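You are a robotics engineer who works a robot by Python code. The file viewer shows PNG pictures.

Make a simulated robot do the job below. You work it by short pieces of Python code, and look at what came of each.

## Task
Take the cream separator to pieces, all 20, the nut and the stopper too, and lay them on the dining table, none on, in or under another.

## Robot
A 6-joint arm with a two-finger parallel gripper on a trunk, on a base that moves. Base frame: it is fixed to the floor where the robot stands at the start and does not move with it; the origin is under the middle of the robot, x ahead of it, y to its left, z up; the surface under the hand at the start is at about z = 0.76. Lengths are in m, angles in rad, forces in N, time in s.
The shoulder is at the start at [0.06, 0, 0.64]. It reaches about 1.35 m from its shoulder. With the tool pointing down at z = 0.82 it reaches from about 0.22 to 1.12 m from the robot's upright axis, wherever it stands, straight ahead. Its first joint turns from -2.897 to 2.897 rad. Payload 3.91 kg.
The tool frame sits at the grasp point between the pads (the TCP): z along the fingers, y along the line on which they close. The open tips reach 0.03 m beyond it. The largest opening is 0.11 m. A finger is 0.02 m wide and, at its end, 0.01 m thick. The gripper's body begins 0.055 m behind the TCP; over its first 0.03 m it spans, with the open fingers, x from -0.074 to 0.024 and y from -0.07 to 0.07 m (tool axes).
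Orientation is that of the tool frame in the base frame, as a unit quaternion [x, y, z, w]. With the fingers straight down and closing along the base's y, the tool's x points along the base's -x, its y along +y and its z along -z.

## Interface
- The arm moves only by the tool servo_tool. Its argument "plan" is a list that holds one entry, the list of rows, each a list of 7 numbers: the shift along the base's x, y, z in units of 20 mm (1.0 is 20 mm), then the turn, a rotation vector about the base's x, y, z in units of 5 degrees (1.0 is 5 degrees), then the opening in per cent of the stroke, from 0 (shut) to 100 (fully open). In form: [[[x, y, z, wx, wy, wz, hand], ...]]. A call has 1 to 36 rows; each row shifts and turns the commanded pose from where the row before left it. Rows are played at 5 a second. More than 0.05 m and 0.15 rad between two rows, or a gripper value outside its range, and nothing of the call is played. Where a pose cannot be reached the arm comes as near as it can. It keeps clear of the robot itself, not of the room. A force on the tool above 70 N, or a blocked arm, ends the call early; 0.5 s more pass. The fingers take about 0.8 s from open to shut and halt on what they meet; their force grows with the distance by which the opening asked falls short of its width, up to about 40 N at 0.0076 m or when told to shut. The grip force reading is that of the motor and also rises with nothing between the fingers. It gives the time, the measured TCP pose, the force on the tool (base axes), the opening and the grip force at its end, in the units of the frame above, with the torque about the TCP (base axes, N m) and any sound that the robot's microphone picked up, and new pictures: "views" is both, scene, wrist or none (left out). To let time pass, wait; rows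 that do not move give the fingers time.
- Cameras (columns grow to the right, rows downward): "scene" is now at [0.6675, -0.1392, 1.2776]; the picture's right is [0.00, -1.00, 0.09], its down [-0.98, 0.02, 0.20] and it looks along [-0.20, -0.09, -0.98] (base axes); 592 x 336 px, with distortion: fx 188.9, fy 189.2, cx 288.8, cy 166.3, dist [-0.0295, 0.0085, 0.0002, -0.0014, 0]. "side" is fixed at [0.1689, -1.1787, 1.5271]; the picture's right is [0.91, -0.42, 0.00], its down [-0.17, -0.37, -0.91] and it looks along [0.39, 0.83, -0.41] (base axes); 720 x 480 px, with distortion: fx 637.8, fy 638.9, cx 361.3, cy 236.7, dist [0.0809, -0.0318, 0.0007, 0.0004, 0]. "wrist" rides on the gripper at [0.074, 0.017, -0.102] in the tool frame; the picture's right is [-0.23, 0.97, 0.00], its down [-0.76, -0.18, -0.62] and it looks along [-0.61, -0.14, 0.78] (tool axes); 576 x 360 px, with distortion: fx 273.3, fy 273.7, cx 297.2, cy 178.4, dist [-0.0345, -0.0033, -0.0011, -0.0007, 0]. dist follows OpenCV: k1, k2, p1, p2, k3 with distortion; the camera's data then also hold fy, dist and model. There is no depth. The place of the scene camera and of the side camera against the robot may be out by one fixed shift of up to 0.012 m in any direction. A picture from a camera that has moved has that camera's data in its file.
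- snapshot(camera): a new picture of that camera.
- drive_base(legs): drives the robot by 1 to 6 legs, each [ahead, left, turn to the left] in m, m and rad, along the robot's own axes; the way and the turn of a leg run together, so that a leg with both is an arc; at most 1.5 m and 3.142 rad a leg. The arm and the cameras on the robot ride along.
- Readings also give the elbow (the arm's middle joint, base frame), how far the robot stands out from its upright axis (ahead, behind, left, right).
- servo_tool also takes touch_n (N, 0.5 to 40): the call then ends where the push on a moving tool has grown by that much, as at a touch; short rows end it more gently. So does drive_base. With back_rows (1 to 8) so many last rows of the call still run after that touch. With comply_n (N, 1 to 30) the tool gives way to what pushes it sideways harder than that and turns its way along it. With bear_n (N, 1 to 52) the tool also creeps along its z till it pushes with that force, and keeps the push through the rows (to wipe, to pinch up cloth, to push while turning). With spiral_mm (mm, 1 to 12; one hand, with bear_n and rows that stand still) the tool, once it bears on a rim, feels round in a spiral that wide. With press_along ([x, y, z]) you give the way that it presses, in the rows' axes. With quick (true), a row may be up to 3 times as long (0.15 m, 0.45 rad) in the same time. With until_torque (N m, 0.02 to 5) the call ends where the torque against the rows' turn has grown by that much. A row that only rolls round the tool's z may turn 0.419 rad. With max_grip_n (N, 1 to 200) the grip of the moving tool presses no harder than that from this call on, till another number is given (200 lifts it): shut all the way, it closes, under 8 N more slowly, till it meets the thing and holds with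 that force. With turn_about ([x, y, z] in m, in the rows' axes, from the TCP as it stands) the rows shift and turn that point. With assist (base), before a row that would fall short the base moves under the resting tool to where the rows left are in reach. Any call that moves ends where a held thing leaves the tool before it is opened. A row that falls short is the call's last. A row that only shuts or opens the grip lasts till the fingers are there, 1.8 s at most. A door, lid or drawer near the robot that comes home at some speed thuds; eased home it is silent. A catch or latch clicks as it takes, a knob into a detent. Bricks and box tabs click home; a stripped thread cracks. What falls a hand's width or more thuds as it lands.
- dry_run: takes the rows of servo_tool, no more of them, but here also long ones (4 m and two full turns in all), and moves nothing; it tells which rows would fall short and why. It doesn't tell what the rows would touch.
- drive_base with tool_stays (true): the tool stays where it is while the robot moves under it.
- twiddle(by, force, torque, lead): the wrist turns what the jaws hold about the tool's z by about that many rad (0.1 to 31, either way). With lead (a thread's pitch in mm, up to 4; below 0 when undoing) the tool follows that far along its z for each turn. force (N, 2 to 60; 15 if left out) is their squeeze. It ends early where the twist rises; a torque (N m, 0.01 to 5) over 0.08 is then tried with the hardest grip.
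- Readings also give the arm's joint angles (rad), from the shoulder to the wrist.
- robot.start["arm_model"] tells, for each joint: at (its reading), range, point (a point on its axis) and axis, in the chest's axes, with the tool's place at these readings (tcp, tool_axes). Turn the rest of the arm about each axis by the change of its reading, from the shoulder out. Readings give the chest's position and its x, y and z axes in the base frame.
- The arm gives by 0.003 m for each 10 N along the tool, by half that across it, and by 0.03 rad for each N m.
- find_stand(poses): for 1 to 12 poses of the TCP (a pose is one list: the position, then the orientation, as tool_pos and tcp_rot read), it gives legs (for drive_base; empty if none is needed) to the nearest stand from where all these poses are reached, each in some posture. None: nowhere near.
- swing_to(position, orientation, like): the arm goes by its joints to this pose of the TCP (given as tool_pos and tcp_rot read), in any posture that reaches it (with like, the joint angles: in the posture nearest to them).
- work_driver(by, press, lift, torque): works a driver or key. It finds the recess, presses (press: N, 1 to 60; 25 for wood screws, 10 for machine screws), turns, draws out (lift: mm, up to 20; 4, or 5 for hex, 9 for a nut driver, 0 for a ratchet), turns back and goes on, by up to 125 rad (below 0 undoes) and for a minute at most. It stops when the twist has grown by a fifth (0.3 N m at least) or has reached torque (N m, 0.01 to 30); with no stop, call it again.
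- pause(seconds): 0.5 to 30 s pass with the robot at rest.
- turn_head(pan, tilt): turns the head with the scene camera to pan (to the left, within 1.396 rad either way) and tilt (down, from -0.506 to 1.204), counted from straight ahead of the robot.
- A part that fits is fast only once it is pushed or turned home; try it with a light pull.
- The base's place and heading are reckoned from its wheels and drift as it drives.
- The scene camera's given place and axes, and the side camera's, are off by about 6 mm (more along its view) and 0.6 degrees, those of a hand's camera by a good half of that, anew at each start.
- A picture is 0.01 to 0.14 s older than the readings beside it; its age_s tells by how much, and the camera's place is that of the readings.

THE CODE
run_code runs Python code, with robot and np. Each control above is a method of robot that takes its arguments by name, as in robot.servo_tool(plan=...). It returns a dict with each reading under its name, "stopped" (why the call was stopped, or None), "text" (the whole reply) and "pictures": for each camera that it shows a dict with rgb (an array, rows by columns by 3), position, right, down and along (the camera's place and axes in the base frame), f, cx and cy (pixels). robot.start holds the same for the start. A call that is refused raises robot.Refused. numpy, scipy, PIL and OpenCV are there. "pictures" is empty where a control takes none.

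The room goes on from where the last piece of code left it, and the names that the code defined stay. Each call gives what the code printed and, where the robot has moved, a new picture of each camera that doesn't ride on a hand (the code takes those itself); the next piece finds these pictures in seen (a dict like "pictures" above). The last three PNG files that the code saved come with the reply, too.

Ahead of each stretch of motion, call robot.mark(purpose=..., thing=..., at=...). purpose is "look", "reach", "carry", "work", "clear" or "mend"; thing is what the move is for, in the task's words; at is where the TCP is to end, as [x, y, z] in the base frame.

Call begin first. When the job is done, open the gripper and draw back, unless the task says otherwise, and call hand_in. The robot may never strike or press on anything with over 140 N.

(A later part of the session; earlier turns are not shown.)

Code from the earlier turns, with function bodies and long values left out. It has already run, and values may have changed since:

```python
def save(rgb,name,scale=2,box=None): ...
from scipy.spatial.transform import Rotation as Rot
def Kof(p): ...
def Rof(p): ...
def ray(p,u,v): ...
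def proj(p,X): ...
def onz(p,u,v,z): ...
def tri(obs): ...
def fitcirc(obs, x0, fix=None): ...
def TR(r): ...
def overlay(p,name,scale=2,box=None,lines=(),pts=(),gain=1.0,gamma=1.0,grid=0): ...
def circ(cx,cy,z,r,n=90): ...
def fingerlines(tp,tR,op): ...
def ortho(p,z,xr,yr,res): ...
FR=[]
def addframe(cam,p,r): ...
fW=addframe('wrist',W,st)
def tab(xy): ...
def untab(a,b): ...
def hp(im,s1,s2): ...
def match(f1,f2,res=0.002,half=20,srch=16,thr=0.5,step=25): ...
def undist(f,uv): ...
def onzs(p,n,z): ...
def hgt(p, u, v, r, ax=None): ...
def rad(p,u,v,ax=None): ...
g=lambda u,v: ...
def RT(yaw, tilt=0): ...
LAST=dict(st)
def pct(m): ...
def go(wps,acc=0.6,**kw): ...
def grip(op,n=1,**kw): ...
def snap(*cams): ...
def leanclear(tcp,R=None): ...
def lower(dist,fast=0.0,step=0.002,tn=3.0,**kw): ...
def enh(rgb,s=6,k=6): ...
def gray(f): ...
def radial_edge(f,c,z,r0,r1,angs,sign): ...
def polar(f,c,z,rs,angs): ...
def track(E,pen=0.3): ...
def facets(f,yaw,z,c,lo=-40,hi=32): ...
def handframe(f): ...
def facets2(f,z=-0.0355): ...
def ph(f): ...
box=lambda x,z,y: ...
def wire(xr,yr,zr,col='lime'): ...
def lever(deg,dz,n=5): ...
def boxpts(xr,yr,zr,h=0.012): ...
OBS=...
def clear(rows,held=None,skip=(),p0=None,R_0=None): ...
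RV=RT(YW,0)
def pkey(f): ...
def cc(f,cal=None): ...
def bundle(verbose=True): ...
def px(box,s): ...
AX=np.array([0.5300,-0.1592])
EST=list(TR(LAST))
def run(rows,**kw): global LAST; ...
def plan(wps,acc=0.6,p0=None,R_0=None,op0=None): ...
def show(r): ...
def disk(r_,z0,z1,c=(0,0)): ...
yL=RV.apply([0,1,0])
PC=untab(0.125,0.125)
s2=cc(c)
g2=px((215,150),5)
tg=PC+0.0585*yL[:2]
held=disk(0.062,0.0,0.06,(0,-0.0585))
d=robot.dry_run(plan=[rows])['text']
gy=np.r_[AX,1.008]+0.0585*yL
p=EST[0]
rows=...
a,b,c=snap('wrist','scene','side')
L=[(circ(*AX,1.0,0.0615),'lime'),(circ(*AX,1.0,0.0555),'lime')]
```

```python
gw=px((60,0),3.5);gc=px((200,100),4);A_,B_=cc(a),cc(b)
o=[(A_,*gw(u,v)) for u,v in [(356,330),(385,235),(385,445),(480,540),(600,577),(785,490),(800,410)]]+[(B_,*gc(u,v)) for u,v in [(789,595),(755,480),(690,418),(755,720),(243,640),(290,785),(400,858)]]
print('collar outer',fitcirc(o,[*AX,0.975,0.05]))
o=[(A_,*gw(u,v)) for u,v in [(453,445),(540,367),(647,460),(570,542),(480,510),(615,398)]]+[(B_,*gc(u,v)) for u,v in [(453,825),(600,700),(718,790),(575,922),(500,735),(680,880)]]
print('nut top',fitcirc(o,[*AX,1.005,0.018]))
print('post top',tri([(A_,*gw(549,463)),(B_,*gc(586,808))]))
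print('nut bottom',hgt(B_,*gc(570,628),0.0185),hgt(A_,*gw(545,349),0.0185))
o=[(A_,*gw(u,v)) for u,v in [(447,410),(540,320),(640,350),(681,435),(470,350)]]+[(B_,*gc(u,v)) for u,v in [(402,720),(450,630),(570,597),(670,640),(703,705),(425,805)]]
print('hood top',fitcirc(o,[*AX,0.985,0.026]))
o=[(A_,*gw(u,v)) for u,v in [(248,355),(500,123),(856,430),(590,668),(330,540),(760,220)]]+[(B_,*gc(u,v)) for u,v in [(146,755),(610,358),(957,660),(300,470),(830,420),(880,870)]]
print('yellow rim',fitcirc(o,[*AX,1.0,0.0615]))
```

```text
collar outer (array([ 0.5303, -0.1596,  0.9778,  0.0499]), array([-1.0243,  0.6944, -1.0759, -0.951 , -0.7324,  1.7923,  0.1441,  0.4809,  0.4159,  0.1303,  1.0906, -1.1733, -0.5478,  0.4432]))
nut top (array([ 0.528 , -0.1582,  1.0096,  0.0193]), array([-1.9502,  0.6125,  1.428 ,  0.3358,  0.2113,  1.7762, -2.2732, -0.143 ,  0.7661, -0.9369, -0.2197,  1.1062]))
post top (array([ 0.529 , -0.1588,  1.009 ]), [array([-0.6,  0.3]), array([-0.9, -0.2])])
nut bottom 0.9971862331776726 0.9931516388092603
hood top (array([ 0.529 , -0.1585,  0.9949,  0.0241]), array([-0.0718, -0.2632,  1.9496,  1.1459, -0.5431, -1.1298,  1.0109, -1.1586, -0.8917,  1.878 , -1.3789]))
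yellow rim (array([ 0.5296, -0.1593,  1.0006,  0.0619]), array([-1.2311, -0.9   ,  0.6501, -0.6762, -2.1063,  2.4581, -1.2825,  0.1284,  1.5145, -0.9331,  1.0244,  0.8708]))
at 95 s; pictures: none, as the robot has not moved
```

```python
gy=np.r_[0.5297,-0.1593,1.0125]+0.0585*yL
r=go([dict(p=gy,R=RV,op=20,v=0.10)])
r=grip(0)
PY=untab(0.26,1.07); tg=PY+0.0585*yL[:2]
robot.mark(purpose='carry',thing='cream spout',at=[*map(float,tg),0.818])
p=EST[0]
r=go([dict(p=p+[0,0,0.012],v=0.04),dict(p=p+[0,0,0.075],v=0.10)])
a,b,c=snap('wrist','scene','side')
overlay(cc(c),'s.png',5,(215,150,400,340),gamma=0.7,grid=10)
```

```text
t=96.0 p [ 0.548  -0.1036  1.0137] yaw -18.9 z [ 0.002 -0.   ] F [0.4, 0.4, -0.2] T [0.0, 0.0, -0.04] op 0.0231 g 0.1 stop: 
t=96.5 p [ 0.5476 -0.1035  1.0137] yaw -19.1 z [0. 0.] F [-1.0, 0.6, 0.1] T [-0.01, -0.02, -0.11] op 0.0039 g 40.0 stop: 
   | mean force: [-1.16, 0.24, 0.19]
t=98.2 p [ 0.5483 -0.1026  1.088 ] yaw -18.9 z [0.004 0.001] F [-0.4, -0.1, -1.5] T [0.09, -0.04, 0.02] op 0.0039 g 39.7 stop:
at 98 s; pictures: scene, side, s.png
```

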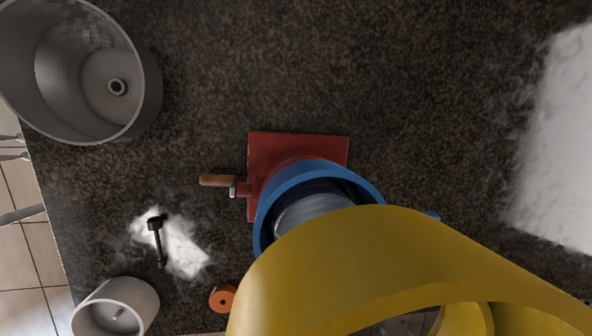

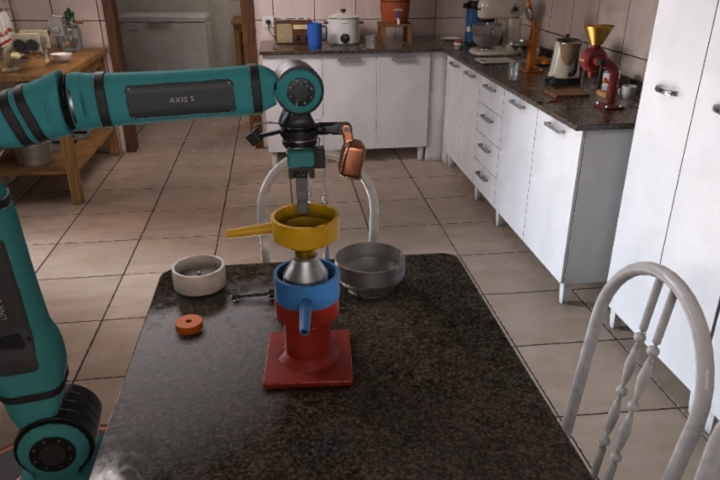

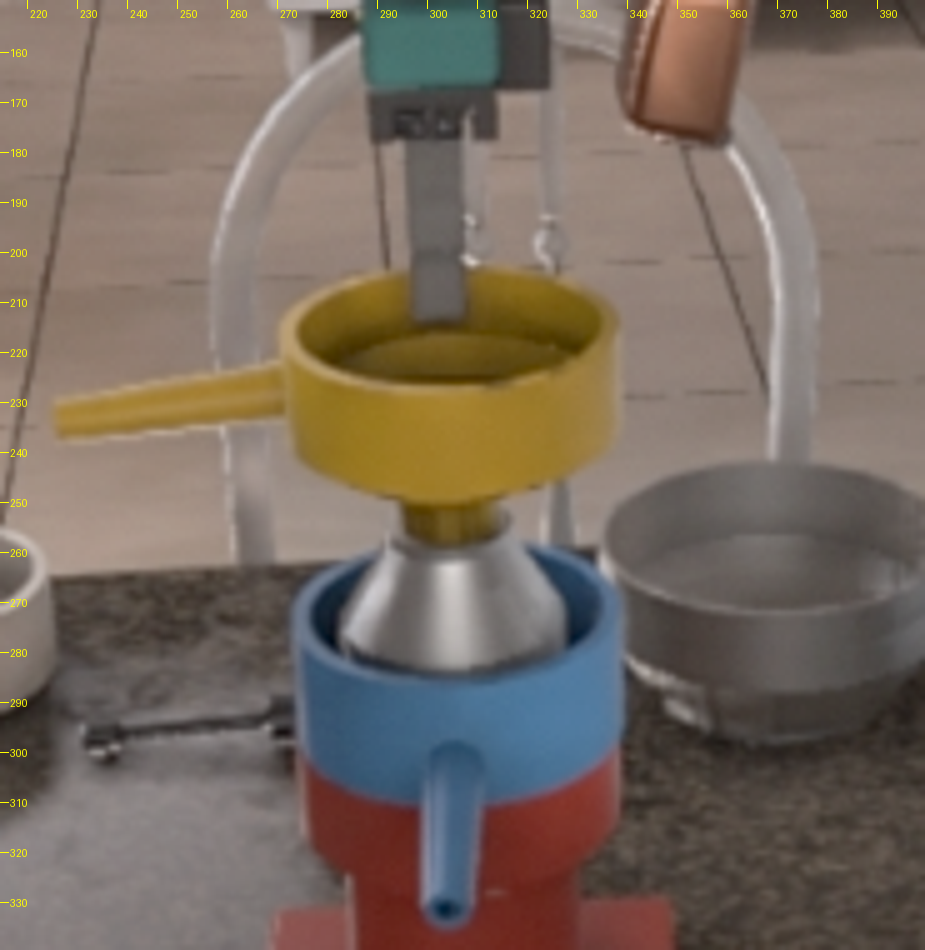

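```python
s2=cc(c); g2=px((215,150),5)
print(fitcirc([(s2,*g2(u,v)) for u,v in [(279,340),(620,322),(450,267),(450,390),(340,378),(560,372),(340,287),(560,280)]],[*AX,1.075,0.062],fix={0:AX[0],1:AX[1]}))
print('bottom',[hgt(s2,*g2(450,505),r_) for r_ in (0.05,0.055)])
del OBS['yspout']
p=EST[0]
held=np.vstack([disk(0.062,0.013,0.062,(0,-0.0585)),[[0.15,-0.02,0.05],[0.1,-0.03,0.05]]])
rows=plan([dict(p=p+[-0.012,-0.03,0.028],v=0.15,b=0.03),dict(p=[*(tg+0.12*(p[:2]-tg)),1.05],v=0.22,b=0.12),dict(p=[*tg,0.89],v=0.22,b=0.05),dict(p=[*tg,0.836],v=0.14)])
print(len(rows),clear(rows,held),leanclear([*tg,0.82]));d=robot.dry_run(plan=[rows])['text']; print(d)
if d.startswith('every') and clear(rows,held)[0][1]>0.012:
    r=run(rows); r=lower(0.026,fast=0.005,tn=2.0); print(r['joint angles'])
    a,b=snap('wrist','scene'); overlay(cc(a),'w.png',2,None,gamma=0.8)
```

```text
(array([ 0.53  , -0.1592,  1.0751,  0.061 ]), array([-1.3959,  2.2837, -0.3069, -0.3271, -0.9965,  0.5014, -1.0985,  0.097 ]))
bottom [np.float64(1.0267097991668965), np.float64(1.0290634066669802)]
21 [(('held', 'sep'), 0.019, 0), (('fing', 'sep'), 0.052, 0), (('held', 'bspout'), 0.09, 6), (('fing', 'bspout'), 0.12, 6)] 0.057
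every row is in reach
t=102.9 p [ 0.2614 -0.6381  0.8369] yaw -18.9 z [ 0.002 -0.   ] F [0.8, 0.3, -2.2] T [0.06, -0.03, 0.0] op 0.0039 g 40.4 stop: 
t=105.3 p [ 0.2615 -0.6384  0.8196] yaw -18.9 z [ 0.002 -0.002] F [-0.3, -0.1, -0.9] T [0.02, -0.01, 0.03] op 0.0038 g 40.4 stop: stopped in row 10: the force on the tool changed by as much 
[1.267, 0.176, 0.0, 1.827, 0.002, 1.133, -0.937]
at 105 s; pictures: scene, side, w.png
```

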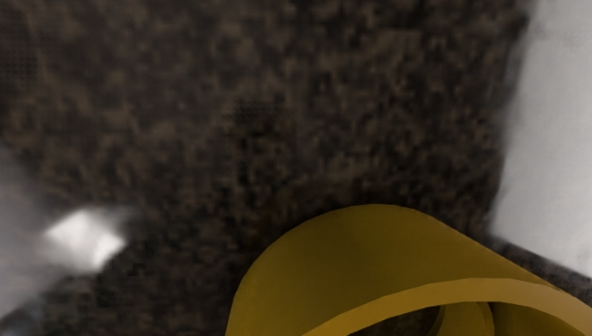

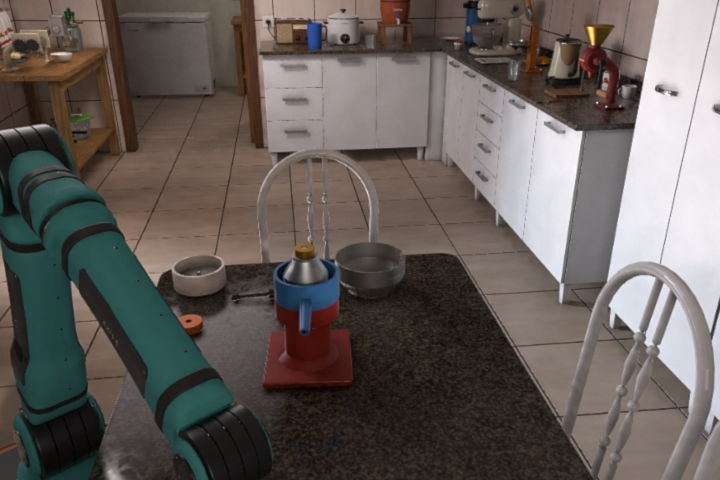

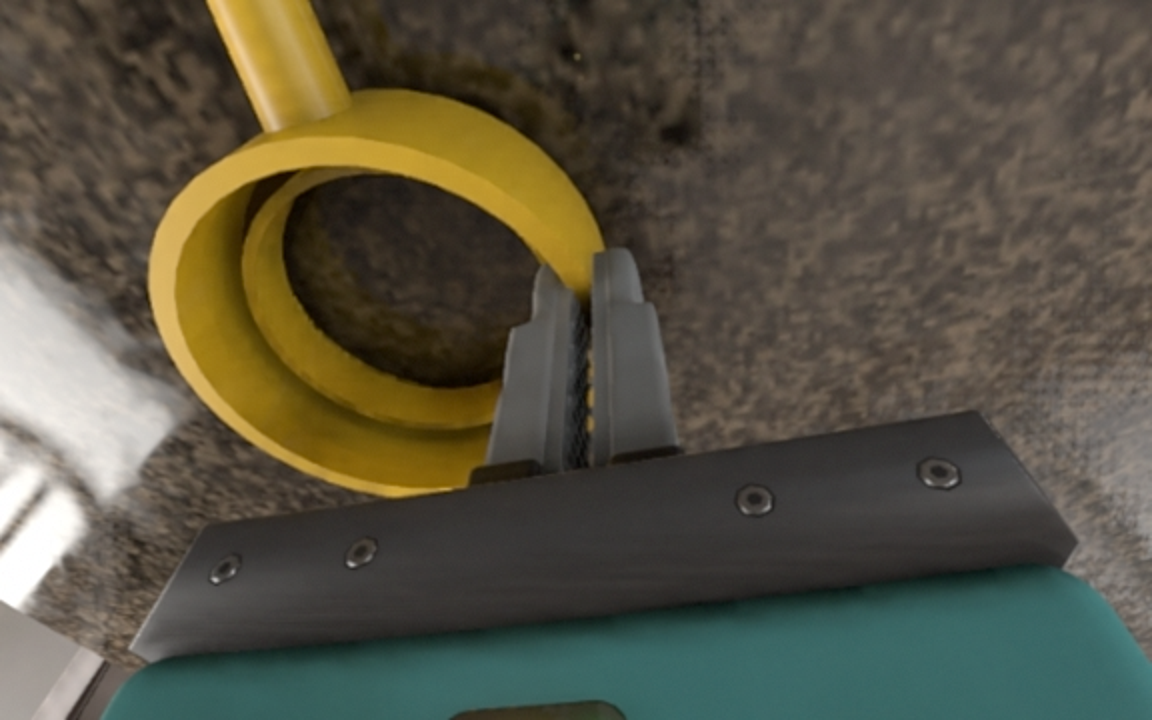

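```python
OBS['yellow']=(*PY,0.063,0.808); OBS['ytube']=(*untab(0.15,1.04),0.045,0.79)
robot.mark(purpose='clear',thing='cream spout',at=[*map(float,tg),0.88])
r=run([[0,0,-0.03,0,0,0,0.0],[0,0,0,0,0,0,18.0],[0,0,0,0,0,0,18.0]])
gb=np.r_[AX,0.977]+0.0595*yL
robot.mark(purpose='reach',thing='skim milk spout',at=list(map(float,gb)))
p=EST[0]
rows=plan([dict(p=p+[0,0,0.07],op=18,v=0.18,b=0.035),dict(p=[*(p[:2]+0.3*(gb[:2]-p[:2])),1.085],v=0.23,b=0.12),dict(p=[*gb[:2],1.085],op=13,v=0.23,b=0.035),dict(p=[*gb[:2],1.02],op=13,v=0.12)])
print(len(rows),clear(rows[:-5],skip=('yellow',)))
r=run(rows)
a,b,c=snap('wrist','scene','side')
L=[(circ(*AX,0.9605,0.0615),'lime'),(circ(*AX,0.9605,0.0555),'lime')]
overlay(cc(a),'w.png',3.5,(40,0,380,260),L,gamma=0.8)
overlay(cc(b),'c.png',3.3,(190,100,560,336),L,gamma=0.7)
overlay(cc(c),'s.png',9,(255,200,355,320),L,gamma=0.7,grid=10)
```

```text
t=106.1 p [ 0.2601 -0.6377  0.819 ] yaw -18.9 z [ 0.002 -0.   ] F [-0.1, 0.2, -0.7] T [0.02, -0.02, -0.02] op 0.0201 g 0.0 stop: 
   | mean force: [-0.28, -0.14, -0.14]
22 [(('fing', 'sep'), 0.045, 15), (('fing', 'ytube'), 0.055, 0), (('body', 'ytube'), 0.098, 0), (('fing', 'bspout'), 0.115, 14)]
t=111.0 p [ 0.5499 -0.1046  1.021 ] yaw -18.9 z [-0.001  0.004] F [0.8, 0.8, -0.2] T [0.01, 0.01, 0.0] op 0.0144 g 0.0 stop:
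at 111 s; pictures: scene, side, w.png, c.png, s.png
```

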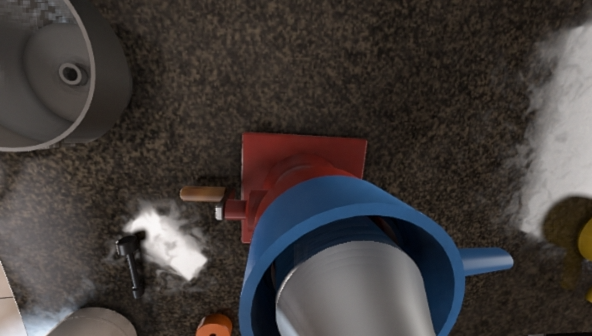

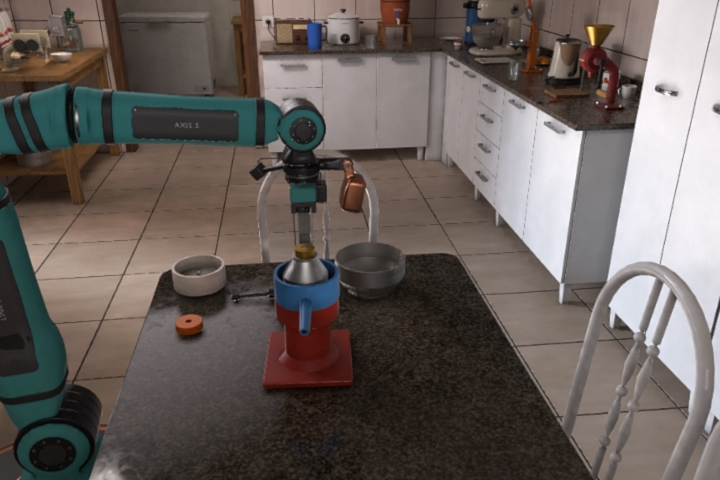

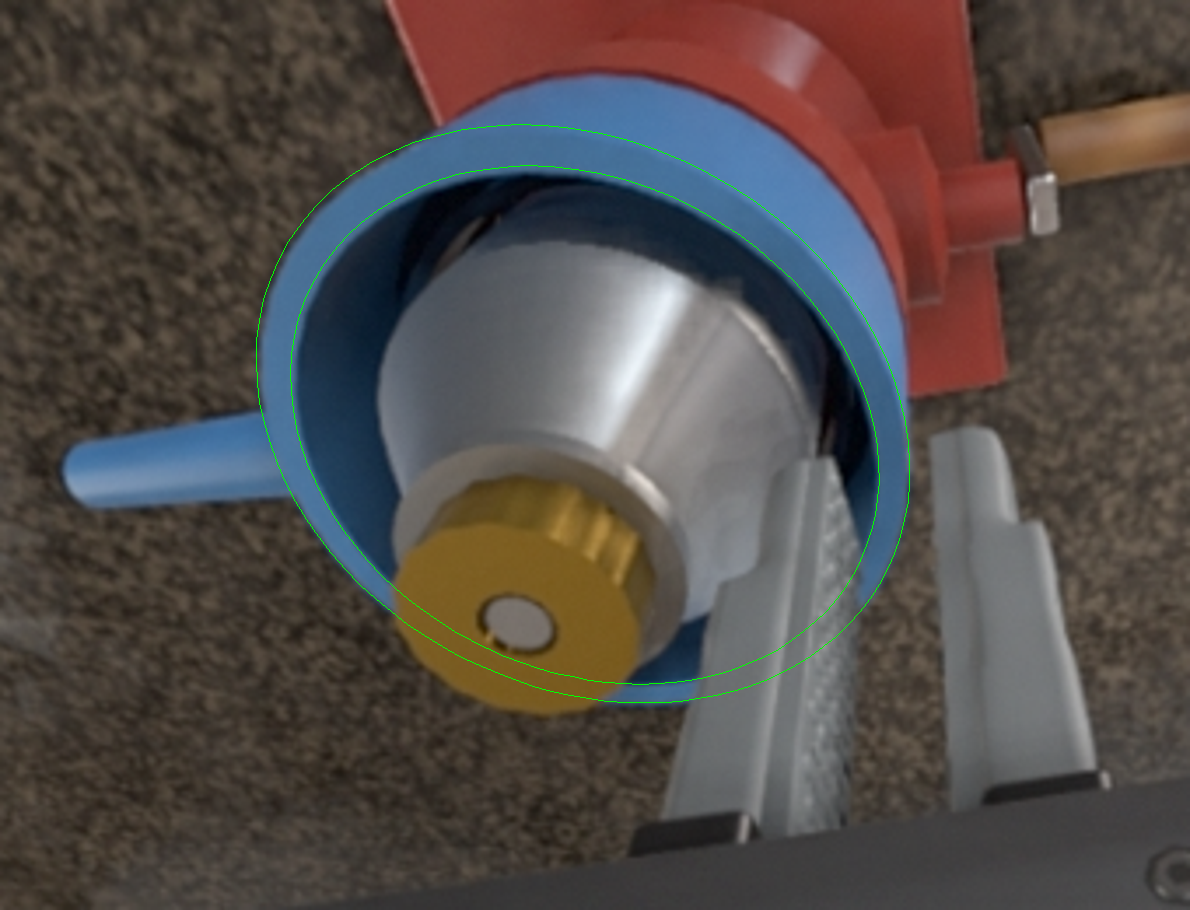

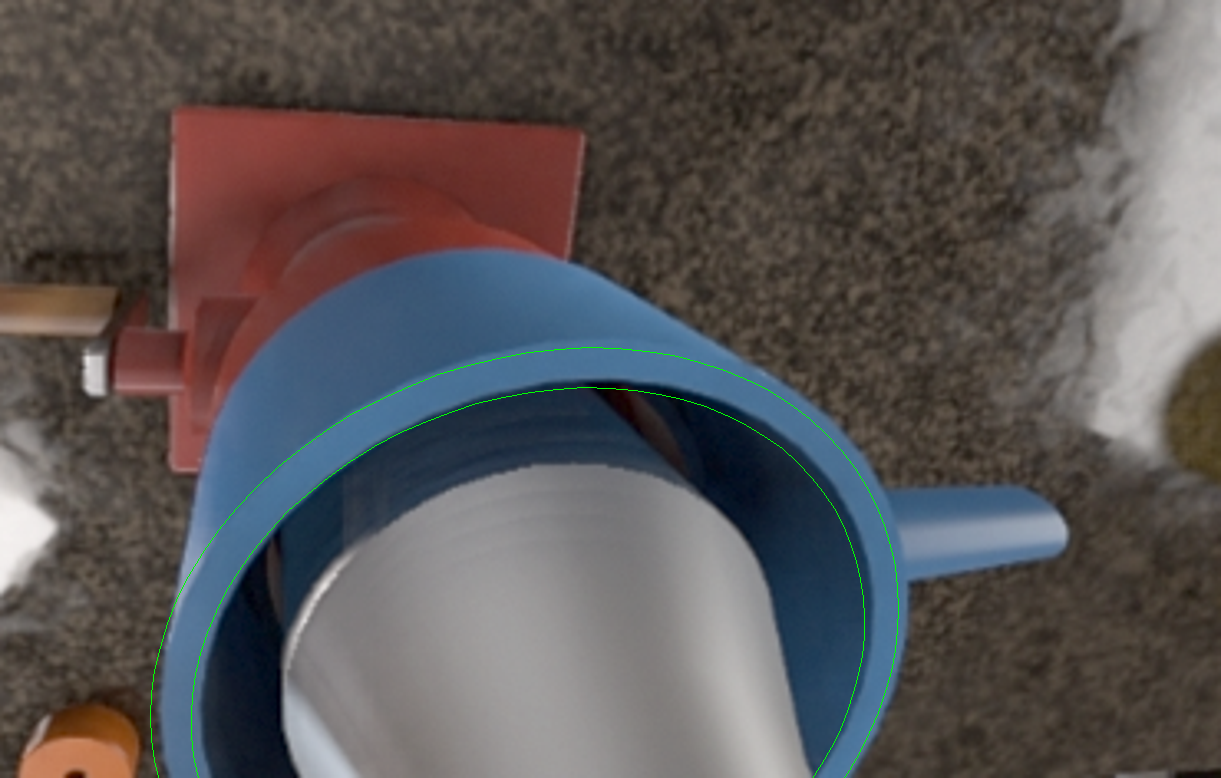

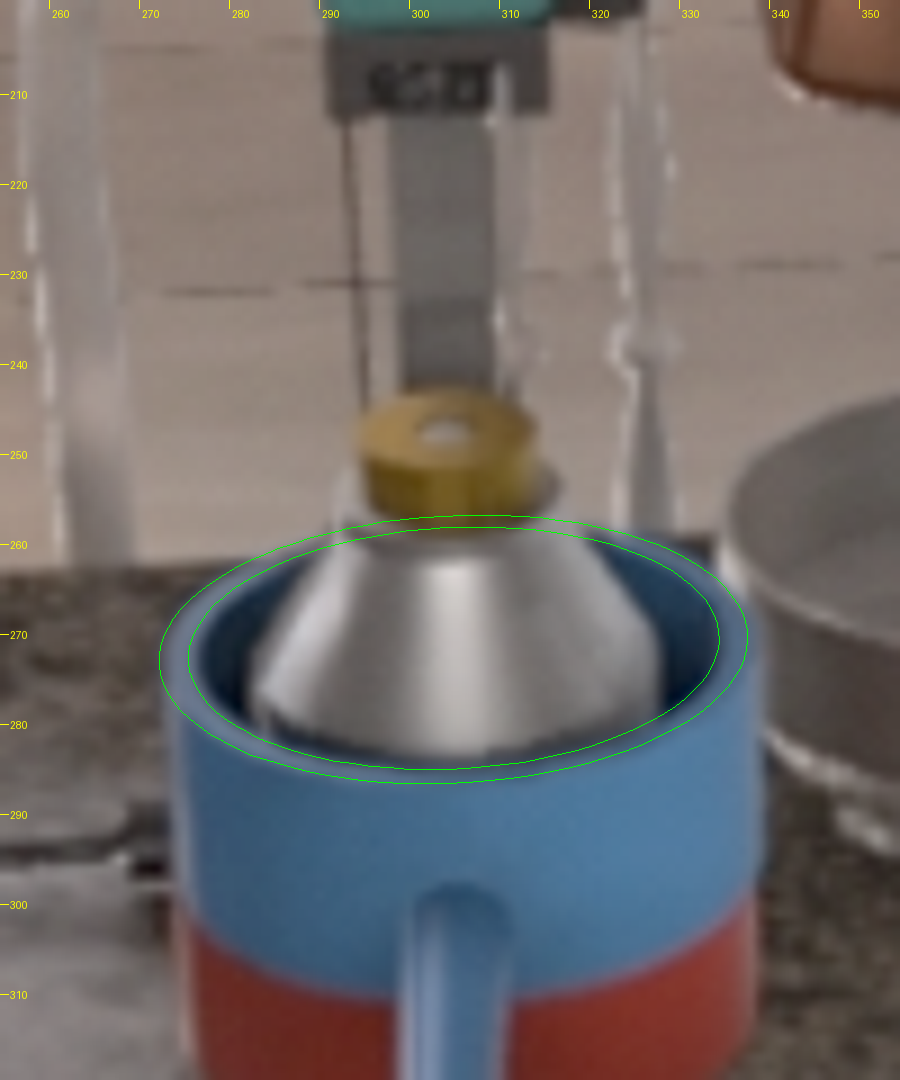

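```python
gw=px((40,0),3.5);gc=px((190,100),3.3);gs=px((255,200),9);A_,B_,S_=cc(a),cc(b),cc(c)
o=[(A_,*gw(u,v)) for u,v in [(296,375),(340,255),(530,173),(700,220),(820,325),(879,480),(325,500),(660,683)]]+[(B_,*gc(u,v)) for u,v in [(201,715),(280,520),(430,415),(590,380),(760,425),(872,615),(845,745)]]
bi=fitcirc(o,[*AX,0.96,0.0555]);print('blue inner',bi)
o=[(A_,*gw(u,v)) for u,v in [(378,400),(420,295),(550,240),(680,272),(770,340),(812,415)]]+[(B_,*gc(u,v)) for u,v in [(283,680),(330,565),(440,495),(580,462),(700,497),(760,565)]]+[(S_,*gs(u,v)) for u,v in [(250,685),(662,660),(450,757)]]
hs=fitcirc(o,[*AX,0.955,0.042]);print('hood shoulder',hs)
o=[(A_,*gw(u,v)) for u,v in [(394,595),(500,524),(600,552),(641,635),(550,715),(440,675)]]+[(S_,*gs(u,v)) for u,v in [(357,432),(538,425),(447,388),(447,468)]]
print('nut top',fitcirc(o,[*AX,1.009,0.018]))
print('post',tri([(A_,*gw(518,623)),(S_,*gs(446,432))]))
p,R=TR(LAST)
print('in hand frame: ring',R.inv().apply(bi[0][:3]-p),'hood',R.inv().apply(hs[0][:3]-p))
overlay(A_,'w.png',5,(150,40,380,230),fingerlines(p,R,LAST['opening'])+[(circ(*bi[0]),'yellow'),(circ(*hs[0]),'yellow')],gamma=0.7)
```

```text
blue inner (array([ 0.5309, -0.1603,  0.9608,  0.0554]), array([-1.3731, -0.4742,  0.9095,  0.3584, -0.1001,  0.8128, -0.9762, -1.4352, -1.4338,  0.1628,  0.4781,  0.5864, -0.3955,  0.3025,  2.2544]))
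hood shoulder (array([ 0.5298, -0.1585,  0.9574,  0.0423]), array([-1.0509, -0.9631,  0.2931,  0.3445,  1.5064,  1.6944, -2.2552,  0.6651, -1.723 , -0.1467,  0.5845,  1.0716,  0.5095,  0.8981,  0.7213]))
nut top (array([ 0.5296, -0.1577,  1.0089,  0.0189]), array([ 0.0144, -0.6736,  1.8739, -1.2871,  0.4017,  0.0139, -0.7232,  0.5379,  0.6007, -0.2837]))
post (array([ 0.5298, -0.1583,  1.0087]), [array([0.5, 1. ]), array([-0.3,  0.2])])
in hand frame: ring [-0.0002 -0.059   0.06  ] hood [ 0.0014 -0.0577  0.0634]
at 111 s; pictures: w.png
```

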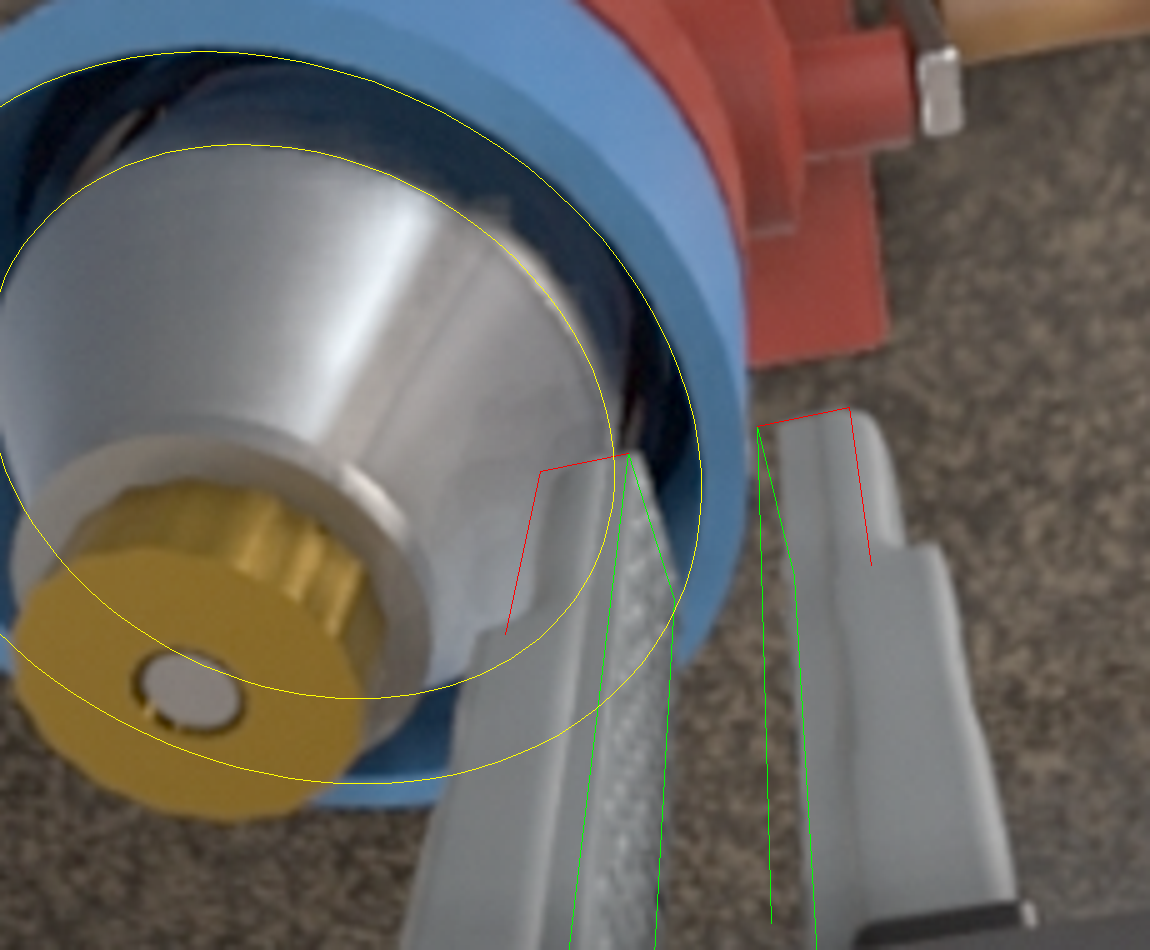

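```python
for f in FR:
    if f['cam']=='wrist': print(f['id'],f['tR'].inv().apply(f['position']-f['tp'])*1000, np.round(np.degrees((Rot.from_matrix(Rof(f))*f['tR']*(Rot.from_matrix(Rof(fW))*fW['tR']).inv()).as_rotvec()),2))
```

```text
1 [  74.7029   16.8    -101.3508] [0. 0. 0.]
3 [  76.1748   17.8051 -100.6974] [0.15 0.22 0.07]
6 [  73.0338   16.8994 -102.5057] [ 0.12  0.15 -0.04]
9 [  75.1414   17.7361 -101.6575] [-0.1   0.17  0.05]
12 [  75.0637   17.1242 -100.5838] [0.13 0.07 0.04]
15 [  73.0114   17.405  -101.4737] [0.03 0.05 0.11]
17 [  73.4393   15.3926 -102.0796] [0.06 0.08 0.18]
19 [  73.5604   16.7836 -101.022 ] [-0.03 -0.07  0.14]
21 [  74.2283   18.5766 -100.3192] [ 0.02  0.18 -0.  ]
23 [  73.248    17.881  -101.7252] [0.12 0.23 0.11]
25 [  74.1365   18.3793 -101.3759] [-0.01  0.2  -0.07]
27 [  74.4691   17.6108 -100.8191] [0.08 0.14 0.05]
28 [  73.6664   16.7692 -100.7637] [-0.08  0.13  0.02]
29 [  74.5507   15.7971 -102.7777] [ 0.03 -0.01  0.06]
30 [  74.1476   18.0418 -100.182 ] [-0.04  0.09  0.13]
32 [  73.6244   16.2865 -100.278 ] [0.08 0.18 0.01]
35 [  74.4      16.4779 -101.9697] [0.02 0.19 0.06]
38 [  72.9993   17.9397 -101.8986] [-0.06  0.14 -0.16]
40 [  72.9764   17.7721 -101.9216] [-0.08  0.09 -0.21]
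41 [  73.1046   17.8318 -101.9219] [-0.08  0.08 -0.2 ]
42 [  73.9349   16.9248 -100.3427] [ 0.01 -0.09 -0.  ]
45 [  73.1148   15.7911 -100.5161] [-0.02  0.05 -0.07]
48 [  74.4816   16.2399 -102.4474] [ 0.01  0.17 -0.03]
51 [  75.1405   17.806  -100.9985] [-0.03  0.13 -0.07]
53 [  73.6835   17.3716 -101.4602] [-0.04  0.19 -0.09]
56 [  72.5075   17.7158 -100.9168] [-0.15  0.13 -0.06]
59 [  73.6788   16.6127 -100.7974] [-0.16  0.11 -0.06]
61 [ 74.1888  19.0378 -99.937 ] [ 0.22  0.13 -0.01]
at 111 s; pictures: none, as the robot has not moved
```

```python
Wf=[f for f in FR if f['cam']=='wrist']
CAMOFF=np.mean([f['tR'].inv().apply(f['position']-f['tp']) for f in Wf],0)
CAMROT=Rot.concatenate([Rot.from_matrix(Rof(f))*f['tR'] for f in Wf]).mean()
def toolpose(f):
    R=Rot.from_matrix(Rof(f)).inv()*CAMROT; return np.array(f['position'])-R.apply(CAMOFF),R
def sync():
    f=robot.snapshot(camera='wrist')['pictures']['wrist']; EST[:]=list(toolpose(f)); return EST[0].copy(),EST[1]
p,R=sync(); print(p,LAST['tool_pos'],'ring',R.inv().apply(bi[0][:3]-p),'hood',R.inv().apply(hs[0][:3]-p))
d=-0.0016*yL
rows=[[d[0]/0.04,d[1]/0.04,-0.5,0,0,0,10.0],[d[0]/0.04,d[1]/0.04,-0.6,0,0,0,10.0],[0,0,-0.2,0,0,0,10.0]]
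r=run(rows)
a,=snap('wrist'); p,R=toolpose(a); print(p,'ring',R.inv().apply(bi[0][:3]-p),'hood',R.inv().apply(hs[0][:3]-p))
overlay(cc(a),'w.png',6,(200,60,380,230),fingerlines(p,R,LAST['opening'])+[(circ(*bi[0]),'yellow'),(circ(*hs[0]),'yellow')],gamma=0.7)
```

```text
[ 0.5505 -0.103   1.02  ] [0.5499, -0.1046, 1.021] ring [ 0.0001 -0.0607  0.059 ] hood [ 0.0017 -0.0593  0.0625]
t=111.9 p [ 0.5491 -0.105   0.9948] yaw -18.9 z [-0.003  0.005] F [-0.4, -0.7, -0.2] T [-0.01, -0.02, 0.0] op 0.0113 g 0.2 stop: 
[ 0.5489 -0.105   0.995 ] ring [-0.0009 -0.0583  0.0339] hood [ 0.0007 -0.0569  0.0374]
at 112 s; pictures: scene, side, w.png
```

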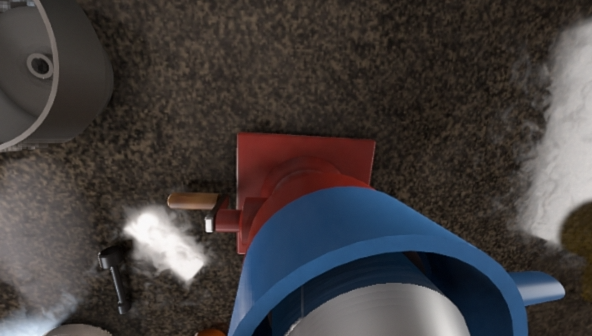

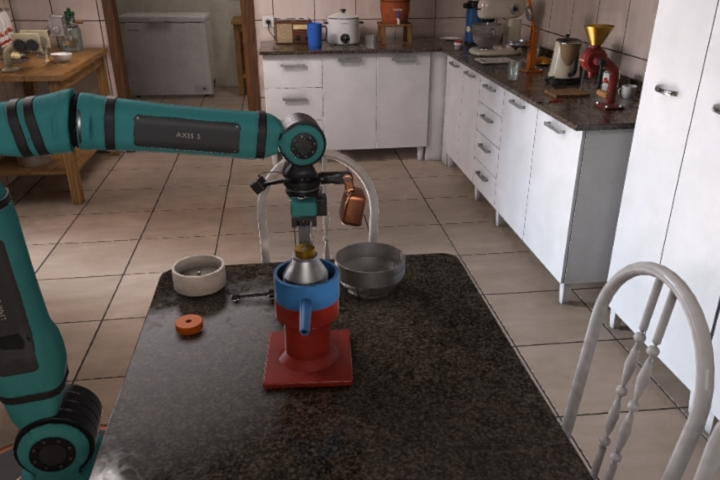

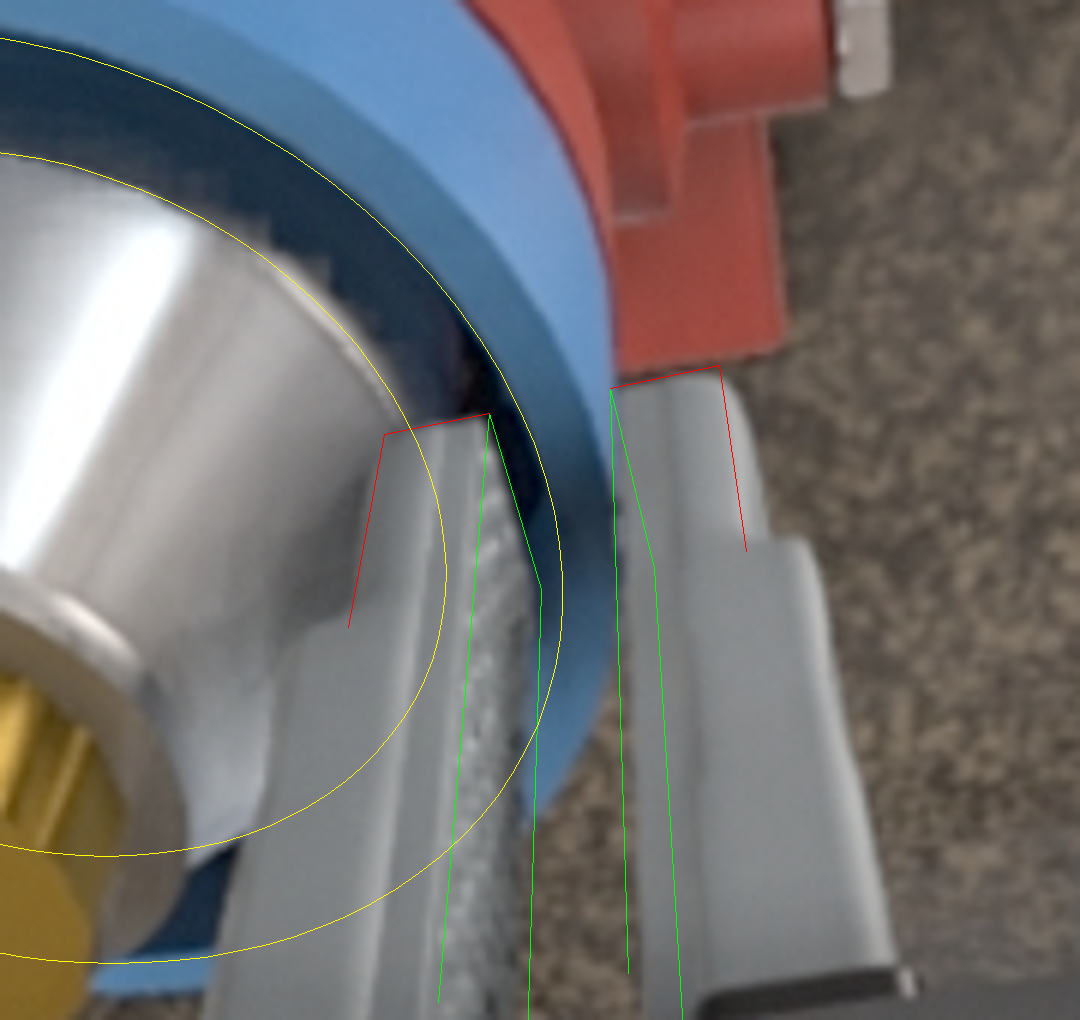

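```python
d=0.0012*yL
rows=[[d[0]/0.02,d[1]/0.02,-0.15,0,0,0,10.0]]+[[0,0,-0.17,0,0,0,10.0]]*5
r=run(rows,touch_n=6)
p,R=sync(); print(p,'ring',R.inv().apply(bi[0][:3]-p),R.inv().apply(r['ft_force']))
```

```text
t=113.6 p [ 0.5506 -0.102   0.9739] yaw -18.9 z [-0.003  0.005] F [-0.3, -0.9, 0.4] T [-0.01, -0.01, -0.01] op 0.0113 g 0.1 stop: 
[ 0.5499 -0.1033  0.9737] ring [-0.0004 -0.0601  0.0127] [-0.0038 -0.9474 -0.4029]
at 114 s; pictures: scene, side
```

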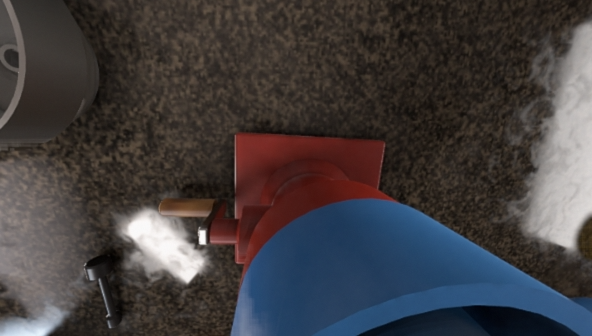

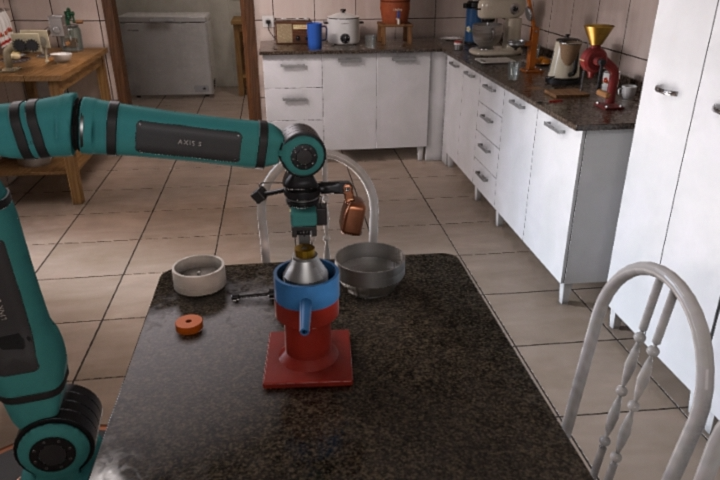

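```python
r=grip(0)
PB=untab(0.425,1.07); tg=PB+0.0585*yL[:2]
robot.mark(purpose='carry',thing='skim milk spout',at=[*map(float,tg),0.83])
p=EST[0]
r=go([dict(p=p+[0,0,0.012],v=0.04),dict(p=p+[0,0,0.06],v=0.08),dict(p=p+[0,0,0.128],v=0.12)])
a,b,c=snap('wrist','scene','side')
overlay(cc(c),'s.png',6,(235,150,380,340),gamma=0.7,grid=10)
print(leanclear([*tg,0.83]))
```

```text
t=114.1 p [ 0.5504 -0.102   0.974 ] yaw -18.6 z [0.004 0.001] F [1.4, -0.2, 0.5] T [0.0, 0.11, 0.05] op 0.006 g 40.2 stop: 
   | mean force: [0.27, -0.37, 0.9]
t=116.5 p [ 0.549  -0.1022  1.101 ] yaw -18.9 z [ 0.006 -0.001] F [0.5, 0.5, -1.7] T [0.1, -0.09, 0.01] op 0.0059 g 39.7 stop: 
0.032
at 117 s; pictures: scene, side, s.png
```

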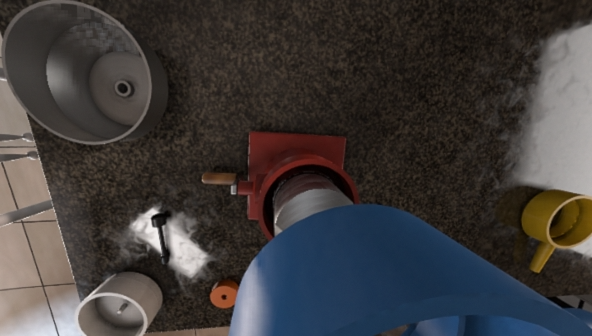

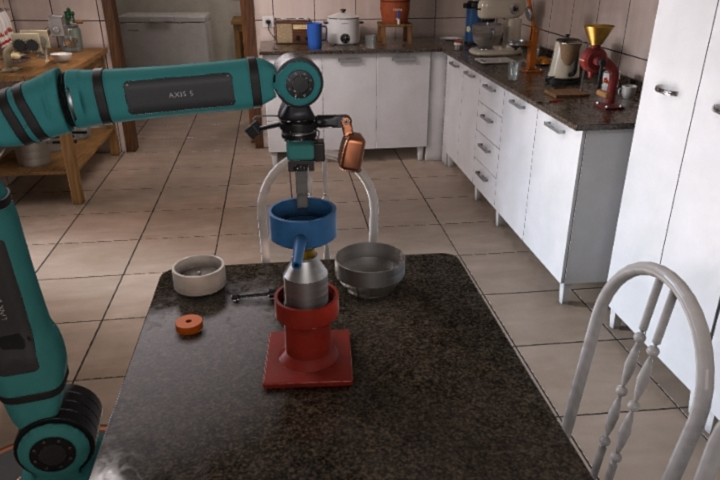

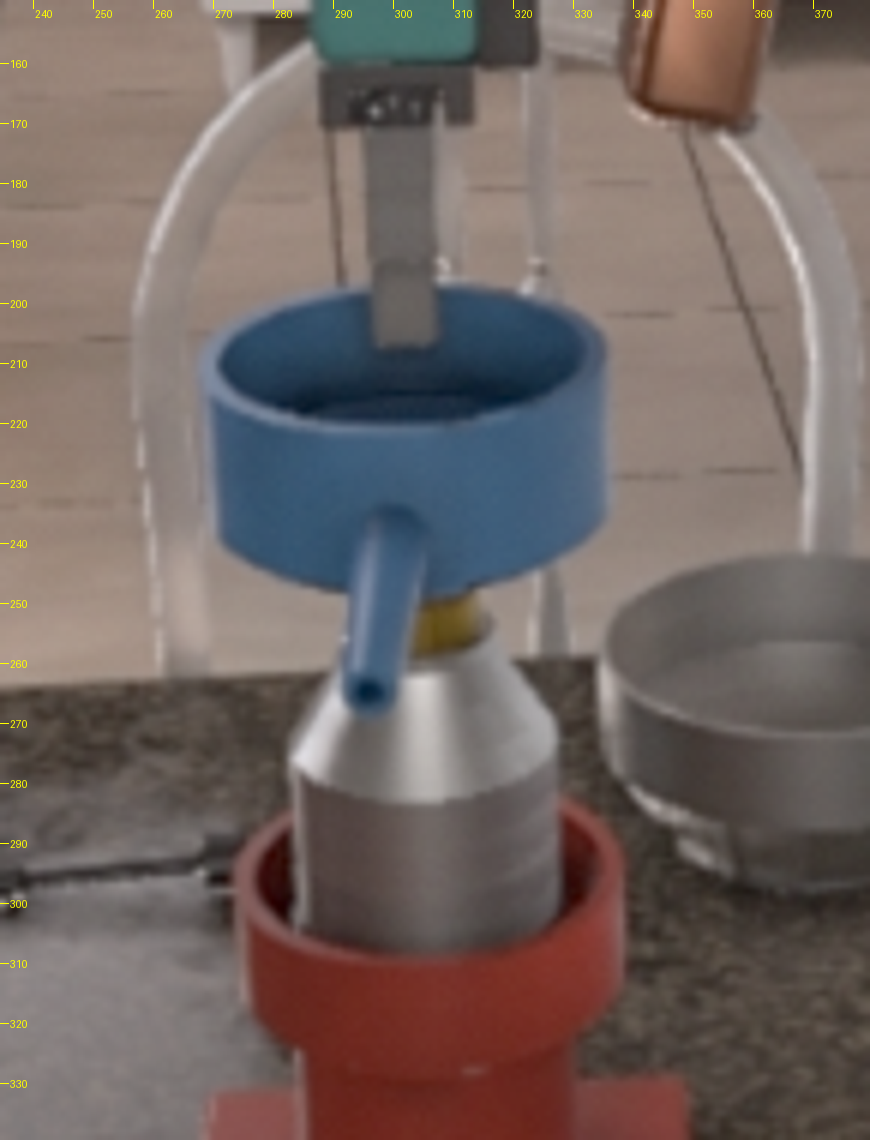

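```python
del OBS['bspout']; OBS['sep']=(*AX,0.062,0.91); OBS['drum']=(*AX,0.043,1.01)
p=EST[0]
held=np.vstack([disk(0.062,0.013,0.073,(0,-0.0585)),[[0.01,-0.2,0.065],[0.005,-0.15,0.06]]])
rows=plan([dict(p=p+[-0.008,-0.03,0.02],v=0.15,b=0.03),dict(p=[*(tg+0.12*(p[:2]-tg)),1.05],v=0.22,b=0.12),dict(p=[*tg,0.90],v=0.22,b=0.05),dict(p=[*tg,0.845],v=0.14)])
print(len(rows),clear(rows,held));d=robot.dry_run(plan=[rows])['text']; print(d)
if d.startswith('every') and clear(rows,held)[0][1]>0.012:
    r=run(rows); r=lower(0.022,fast=0.005,tn=2.0); print(r['joint angles'])
    a,b=snap('wrist','scene'); overlay(cc(a),'w.png',2,None,gamma=0.8)
```

```text
21 [(('held', 'drum'), 0.026, 0), (('held', 'yellow'), 0.039, 18), (('fing', 'drum'), 0.064, 0), (('fing', 'yellow'), 0.099, 20)]
every row is in reach
t=121.6 p [ 0.4181 -0.6909  0.8446] yaw -18.9 z [ 0.006 -0.001] F [0.2, 0.0, -1.7] T [0.09, -0.05, 0.01] op 0.0059 g 40.0 stop: 
t=123.8 p [ 0.4172 -0.6887  0.8312] yaw -18.9 z [ 0.004 -0.003] F [0.8, 0.0, -1.0] T [0.08, -0.01, 0.03] op 0.0059 g 40.5 stop: stopped in row 8: the force on the tool changed by as much a
[1.094, 0.34, 0.0, 1.58, 0.002, 1.215, -0.766]
at 124 s; pictures: scene, side, w.png
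```

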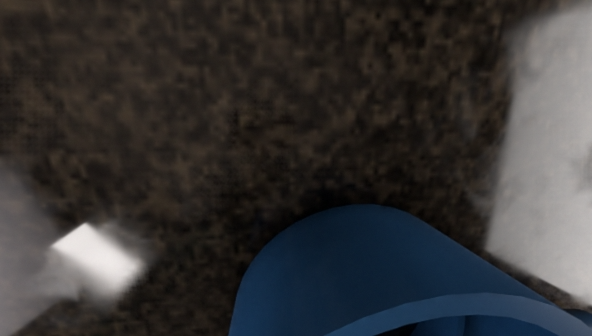

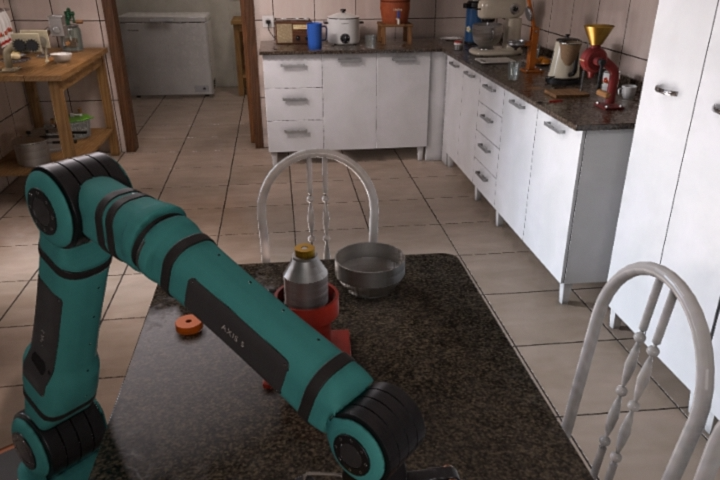

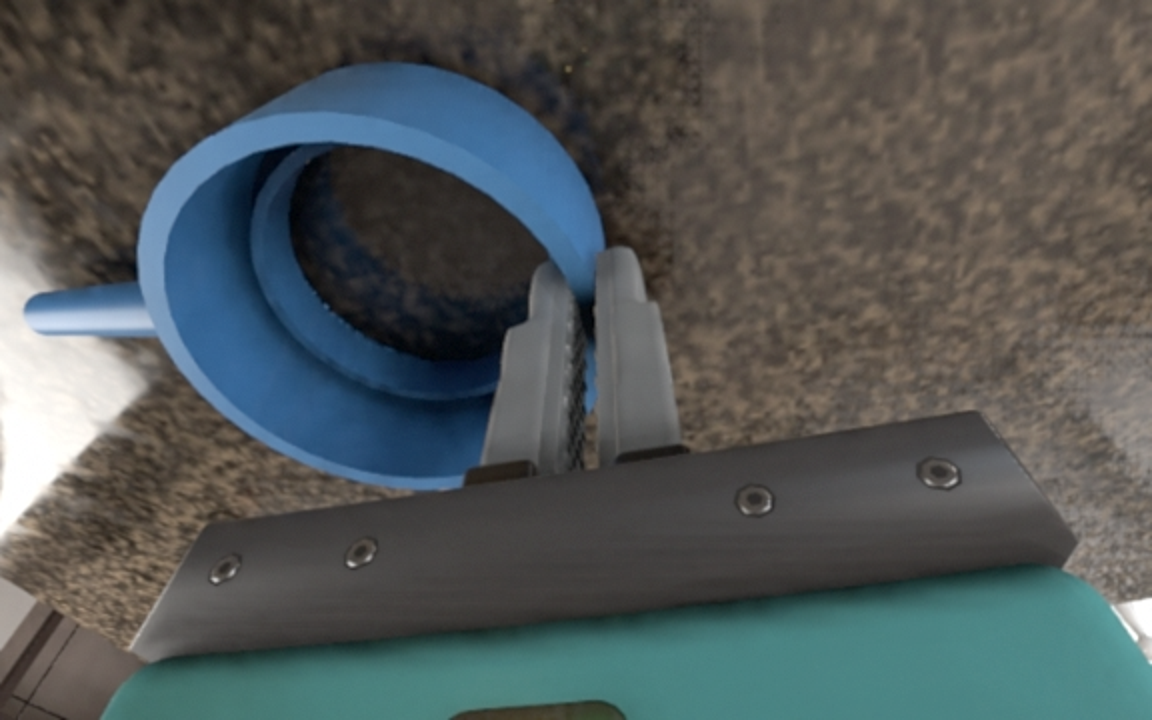

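```python
OBS['blue']=(*PB,0.063,0.82); OBS['btube']=(*untab(0.42,1.18),0.045,0.79)
robot.mark(purpose='clear',thing='skim milk spout',at=[*map(float,tg),0.89])
r=run([[0,0,-0.03,0,0,0,0.0],[0,0,0,0,0,0,20.0],[0,0,0,0,0,0,20.0]])
DX=np.array([0.5297,-0.1584])
robot.mark(purpose='reach',thing='nut',at=[*map(float,DX),1.027])
p,R=sync()
rows=plan([dict(p=p+[0,0,0.06],op=20,v=0.18,b=0.03),dict(p=[*(p[:2]+0.3*(DX-p[:2])),1.085],R=RT(-85,0),op=40,v=0.235,b=0.12),dict(p=[*DX,1.085],R=RT(-168,0),op=52,v=0.235,b=0.03),dict(p=[*DX,1.055],v=0.12)])
print(len(rows),clear(rows,skip=('blue',)));d=robot.dry_run(plan=[rows])['text']; print(d)
if d.startswith('every'):
    r=run(rows); print(r['text'].split('joints allow')[1][:60])
    a,b,c=snap('wrist','scene','side')
    L=[(circ(*DX,1.009,0.019),'lime'),(circ(*DX,0.995,0.024),'lime'),(circ(*DX,0.9574,0.0423),'lime')]
    overlay(cc(a),'w.png',5,(170,20,420,220),L+fingerlines(*toolpose(a),r['opening']),gamma=0.8)
```

```text
t=124.6 p [ 0.417  -0.6897  0.8301] yaw -18.8 z [ 0.002 -0.   ] F [-0.1, -0.6, -0.3] T [0.0, 0.03, 0.0] op 0.022 g 0.1 stop: 
   | mean force: [0.25, -0.16, 0.08]
24 [(('fing', 'drum'), 0.015, 23), (('fing', 'yellow'), 0.096, 0), (('scam', 'drum'), 0.097, 23), (('body', 'drum'), 0.1, 23)]
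every row is in reach
t=130.4 p [ 0.5301 -0.1562  1.0554] yaw -168.0 z [-0.003  0.006] F [-0.7, -0.1, 0.2] T [0.03, -0.03, 0.0] op 0.0569 g 0.1 stop: 
 a turn about the tool's z of: [0.349, -5.585]
robot x, y, h
at 130 s; pictures: scene, side, w.png
```

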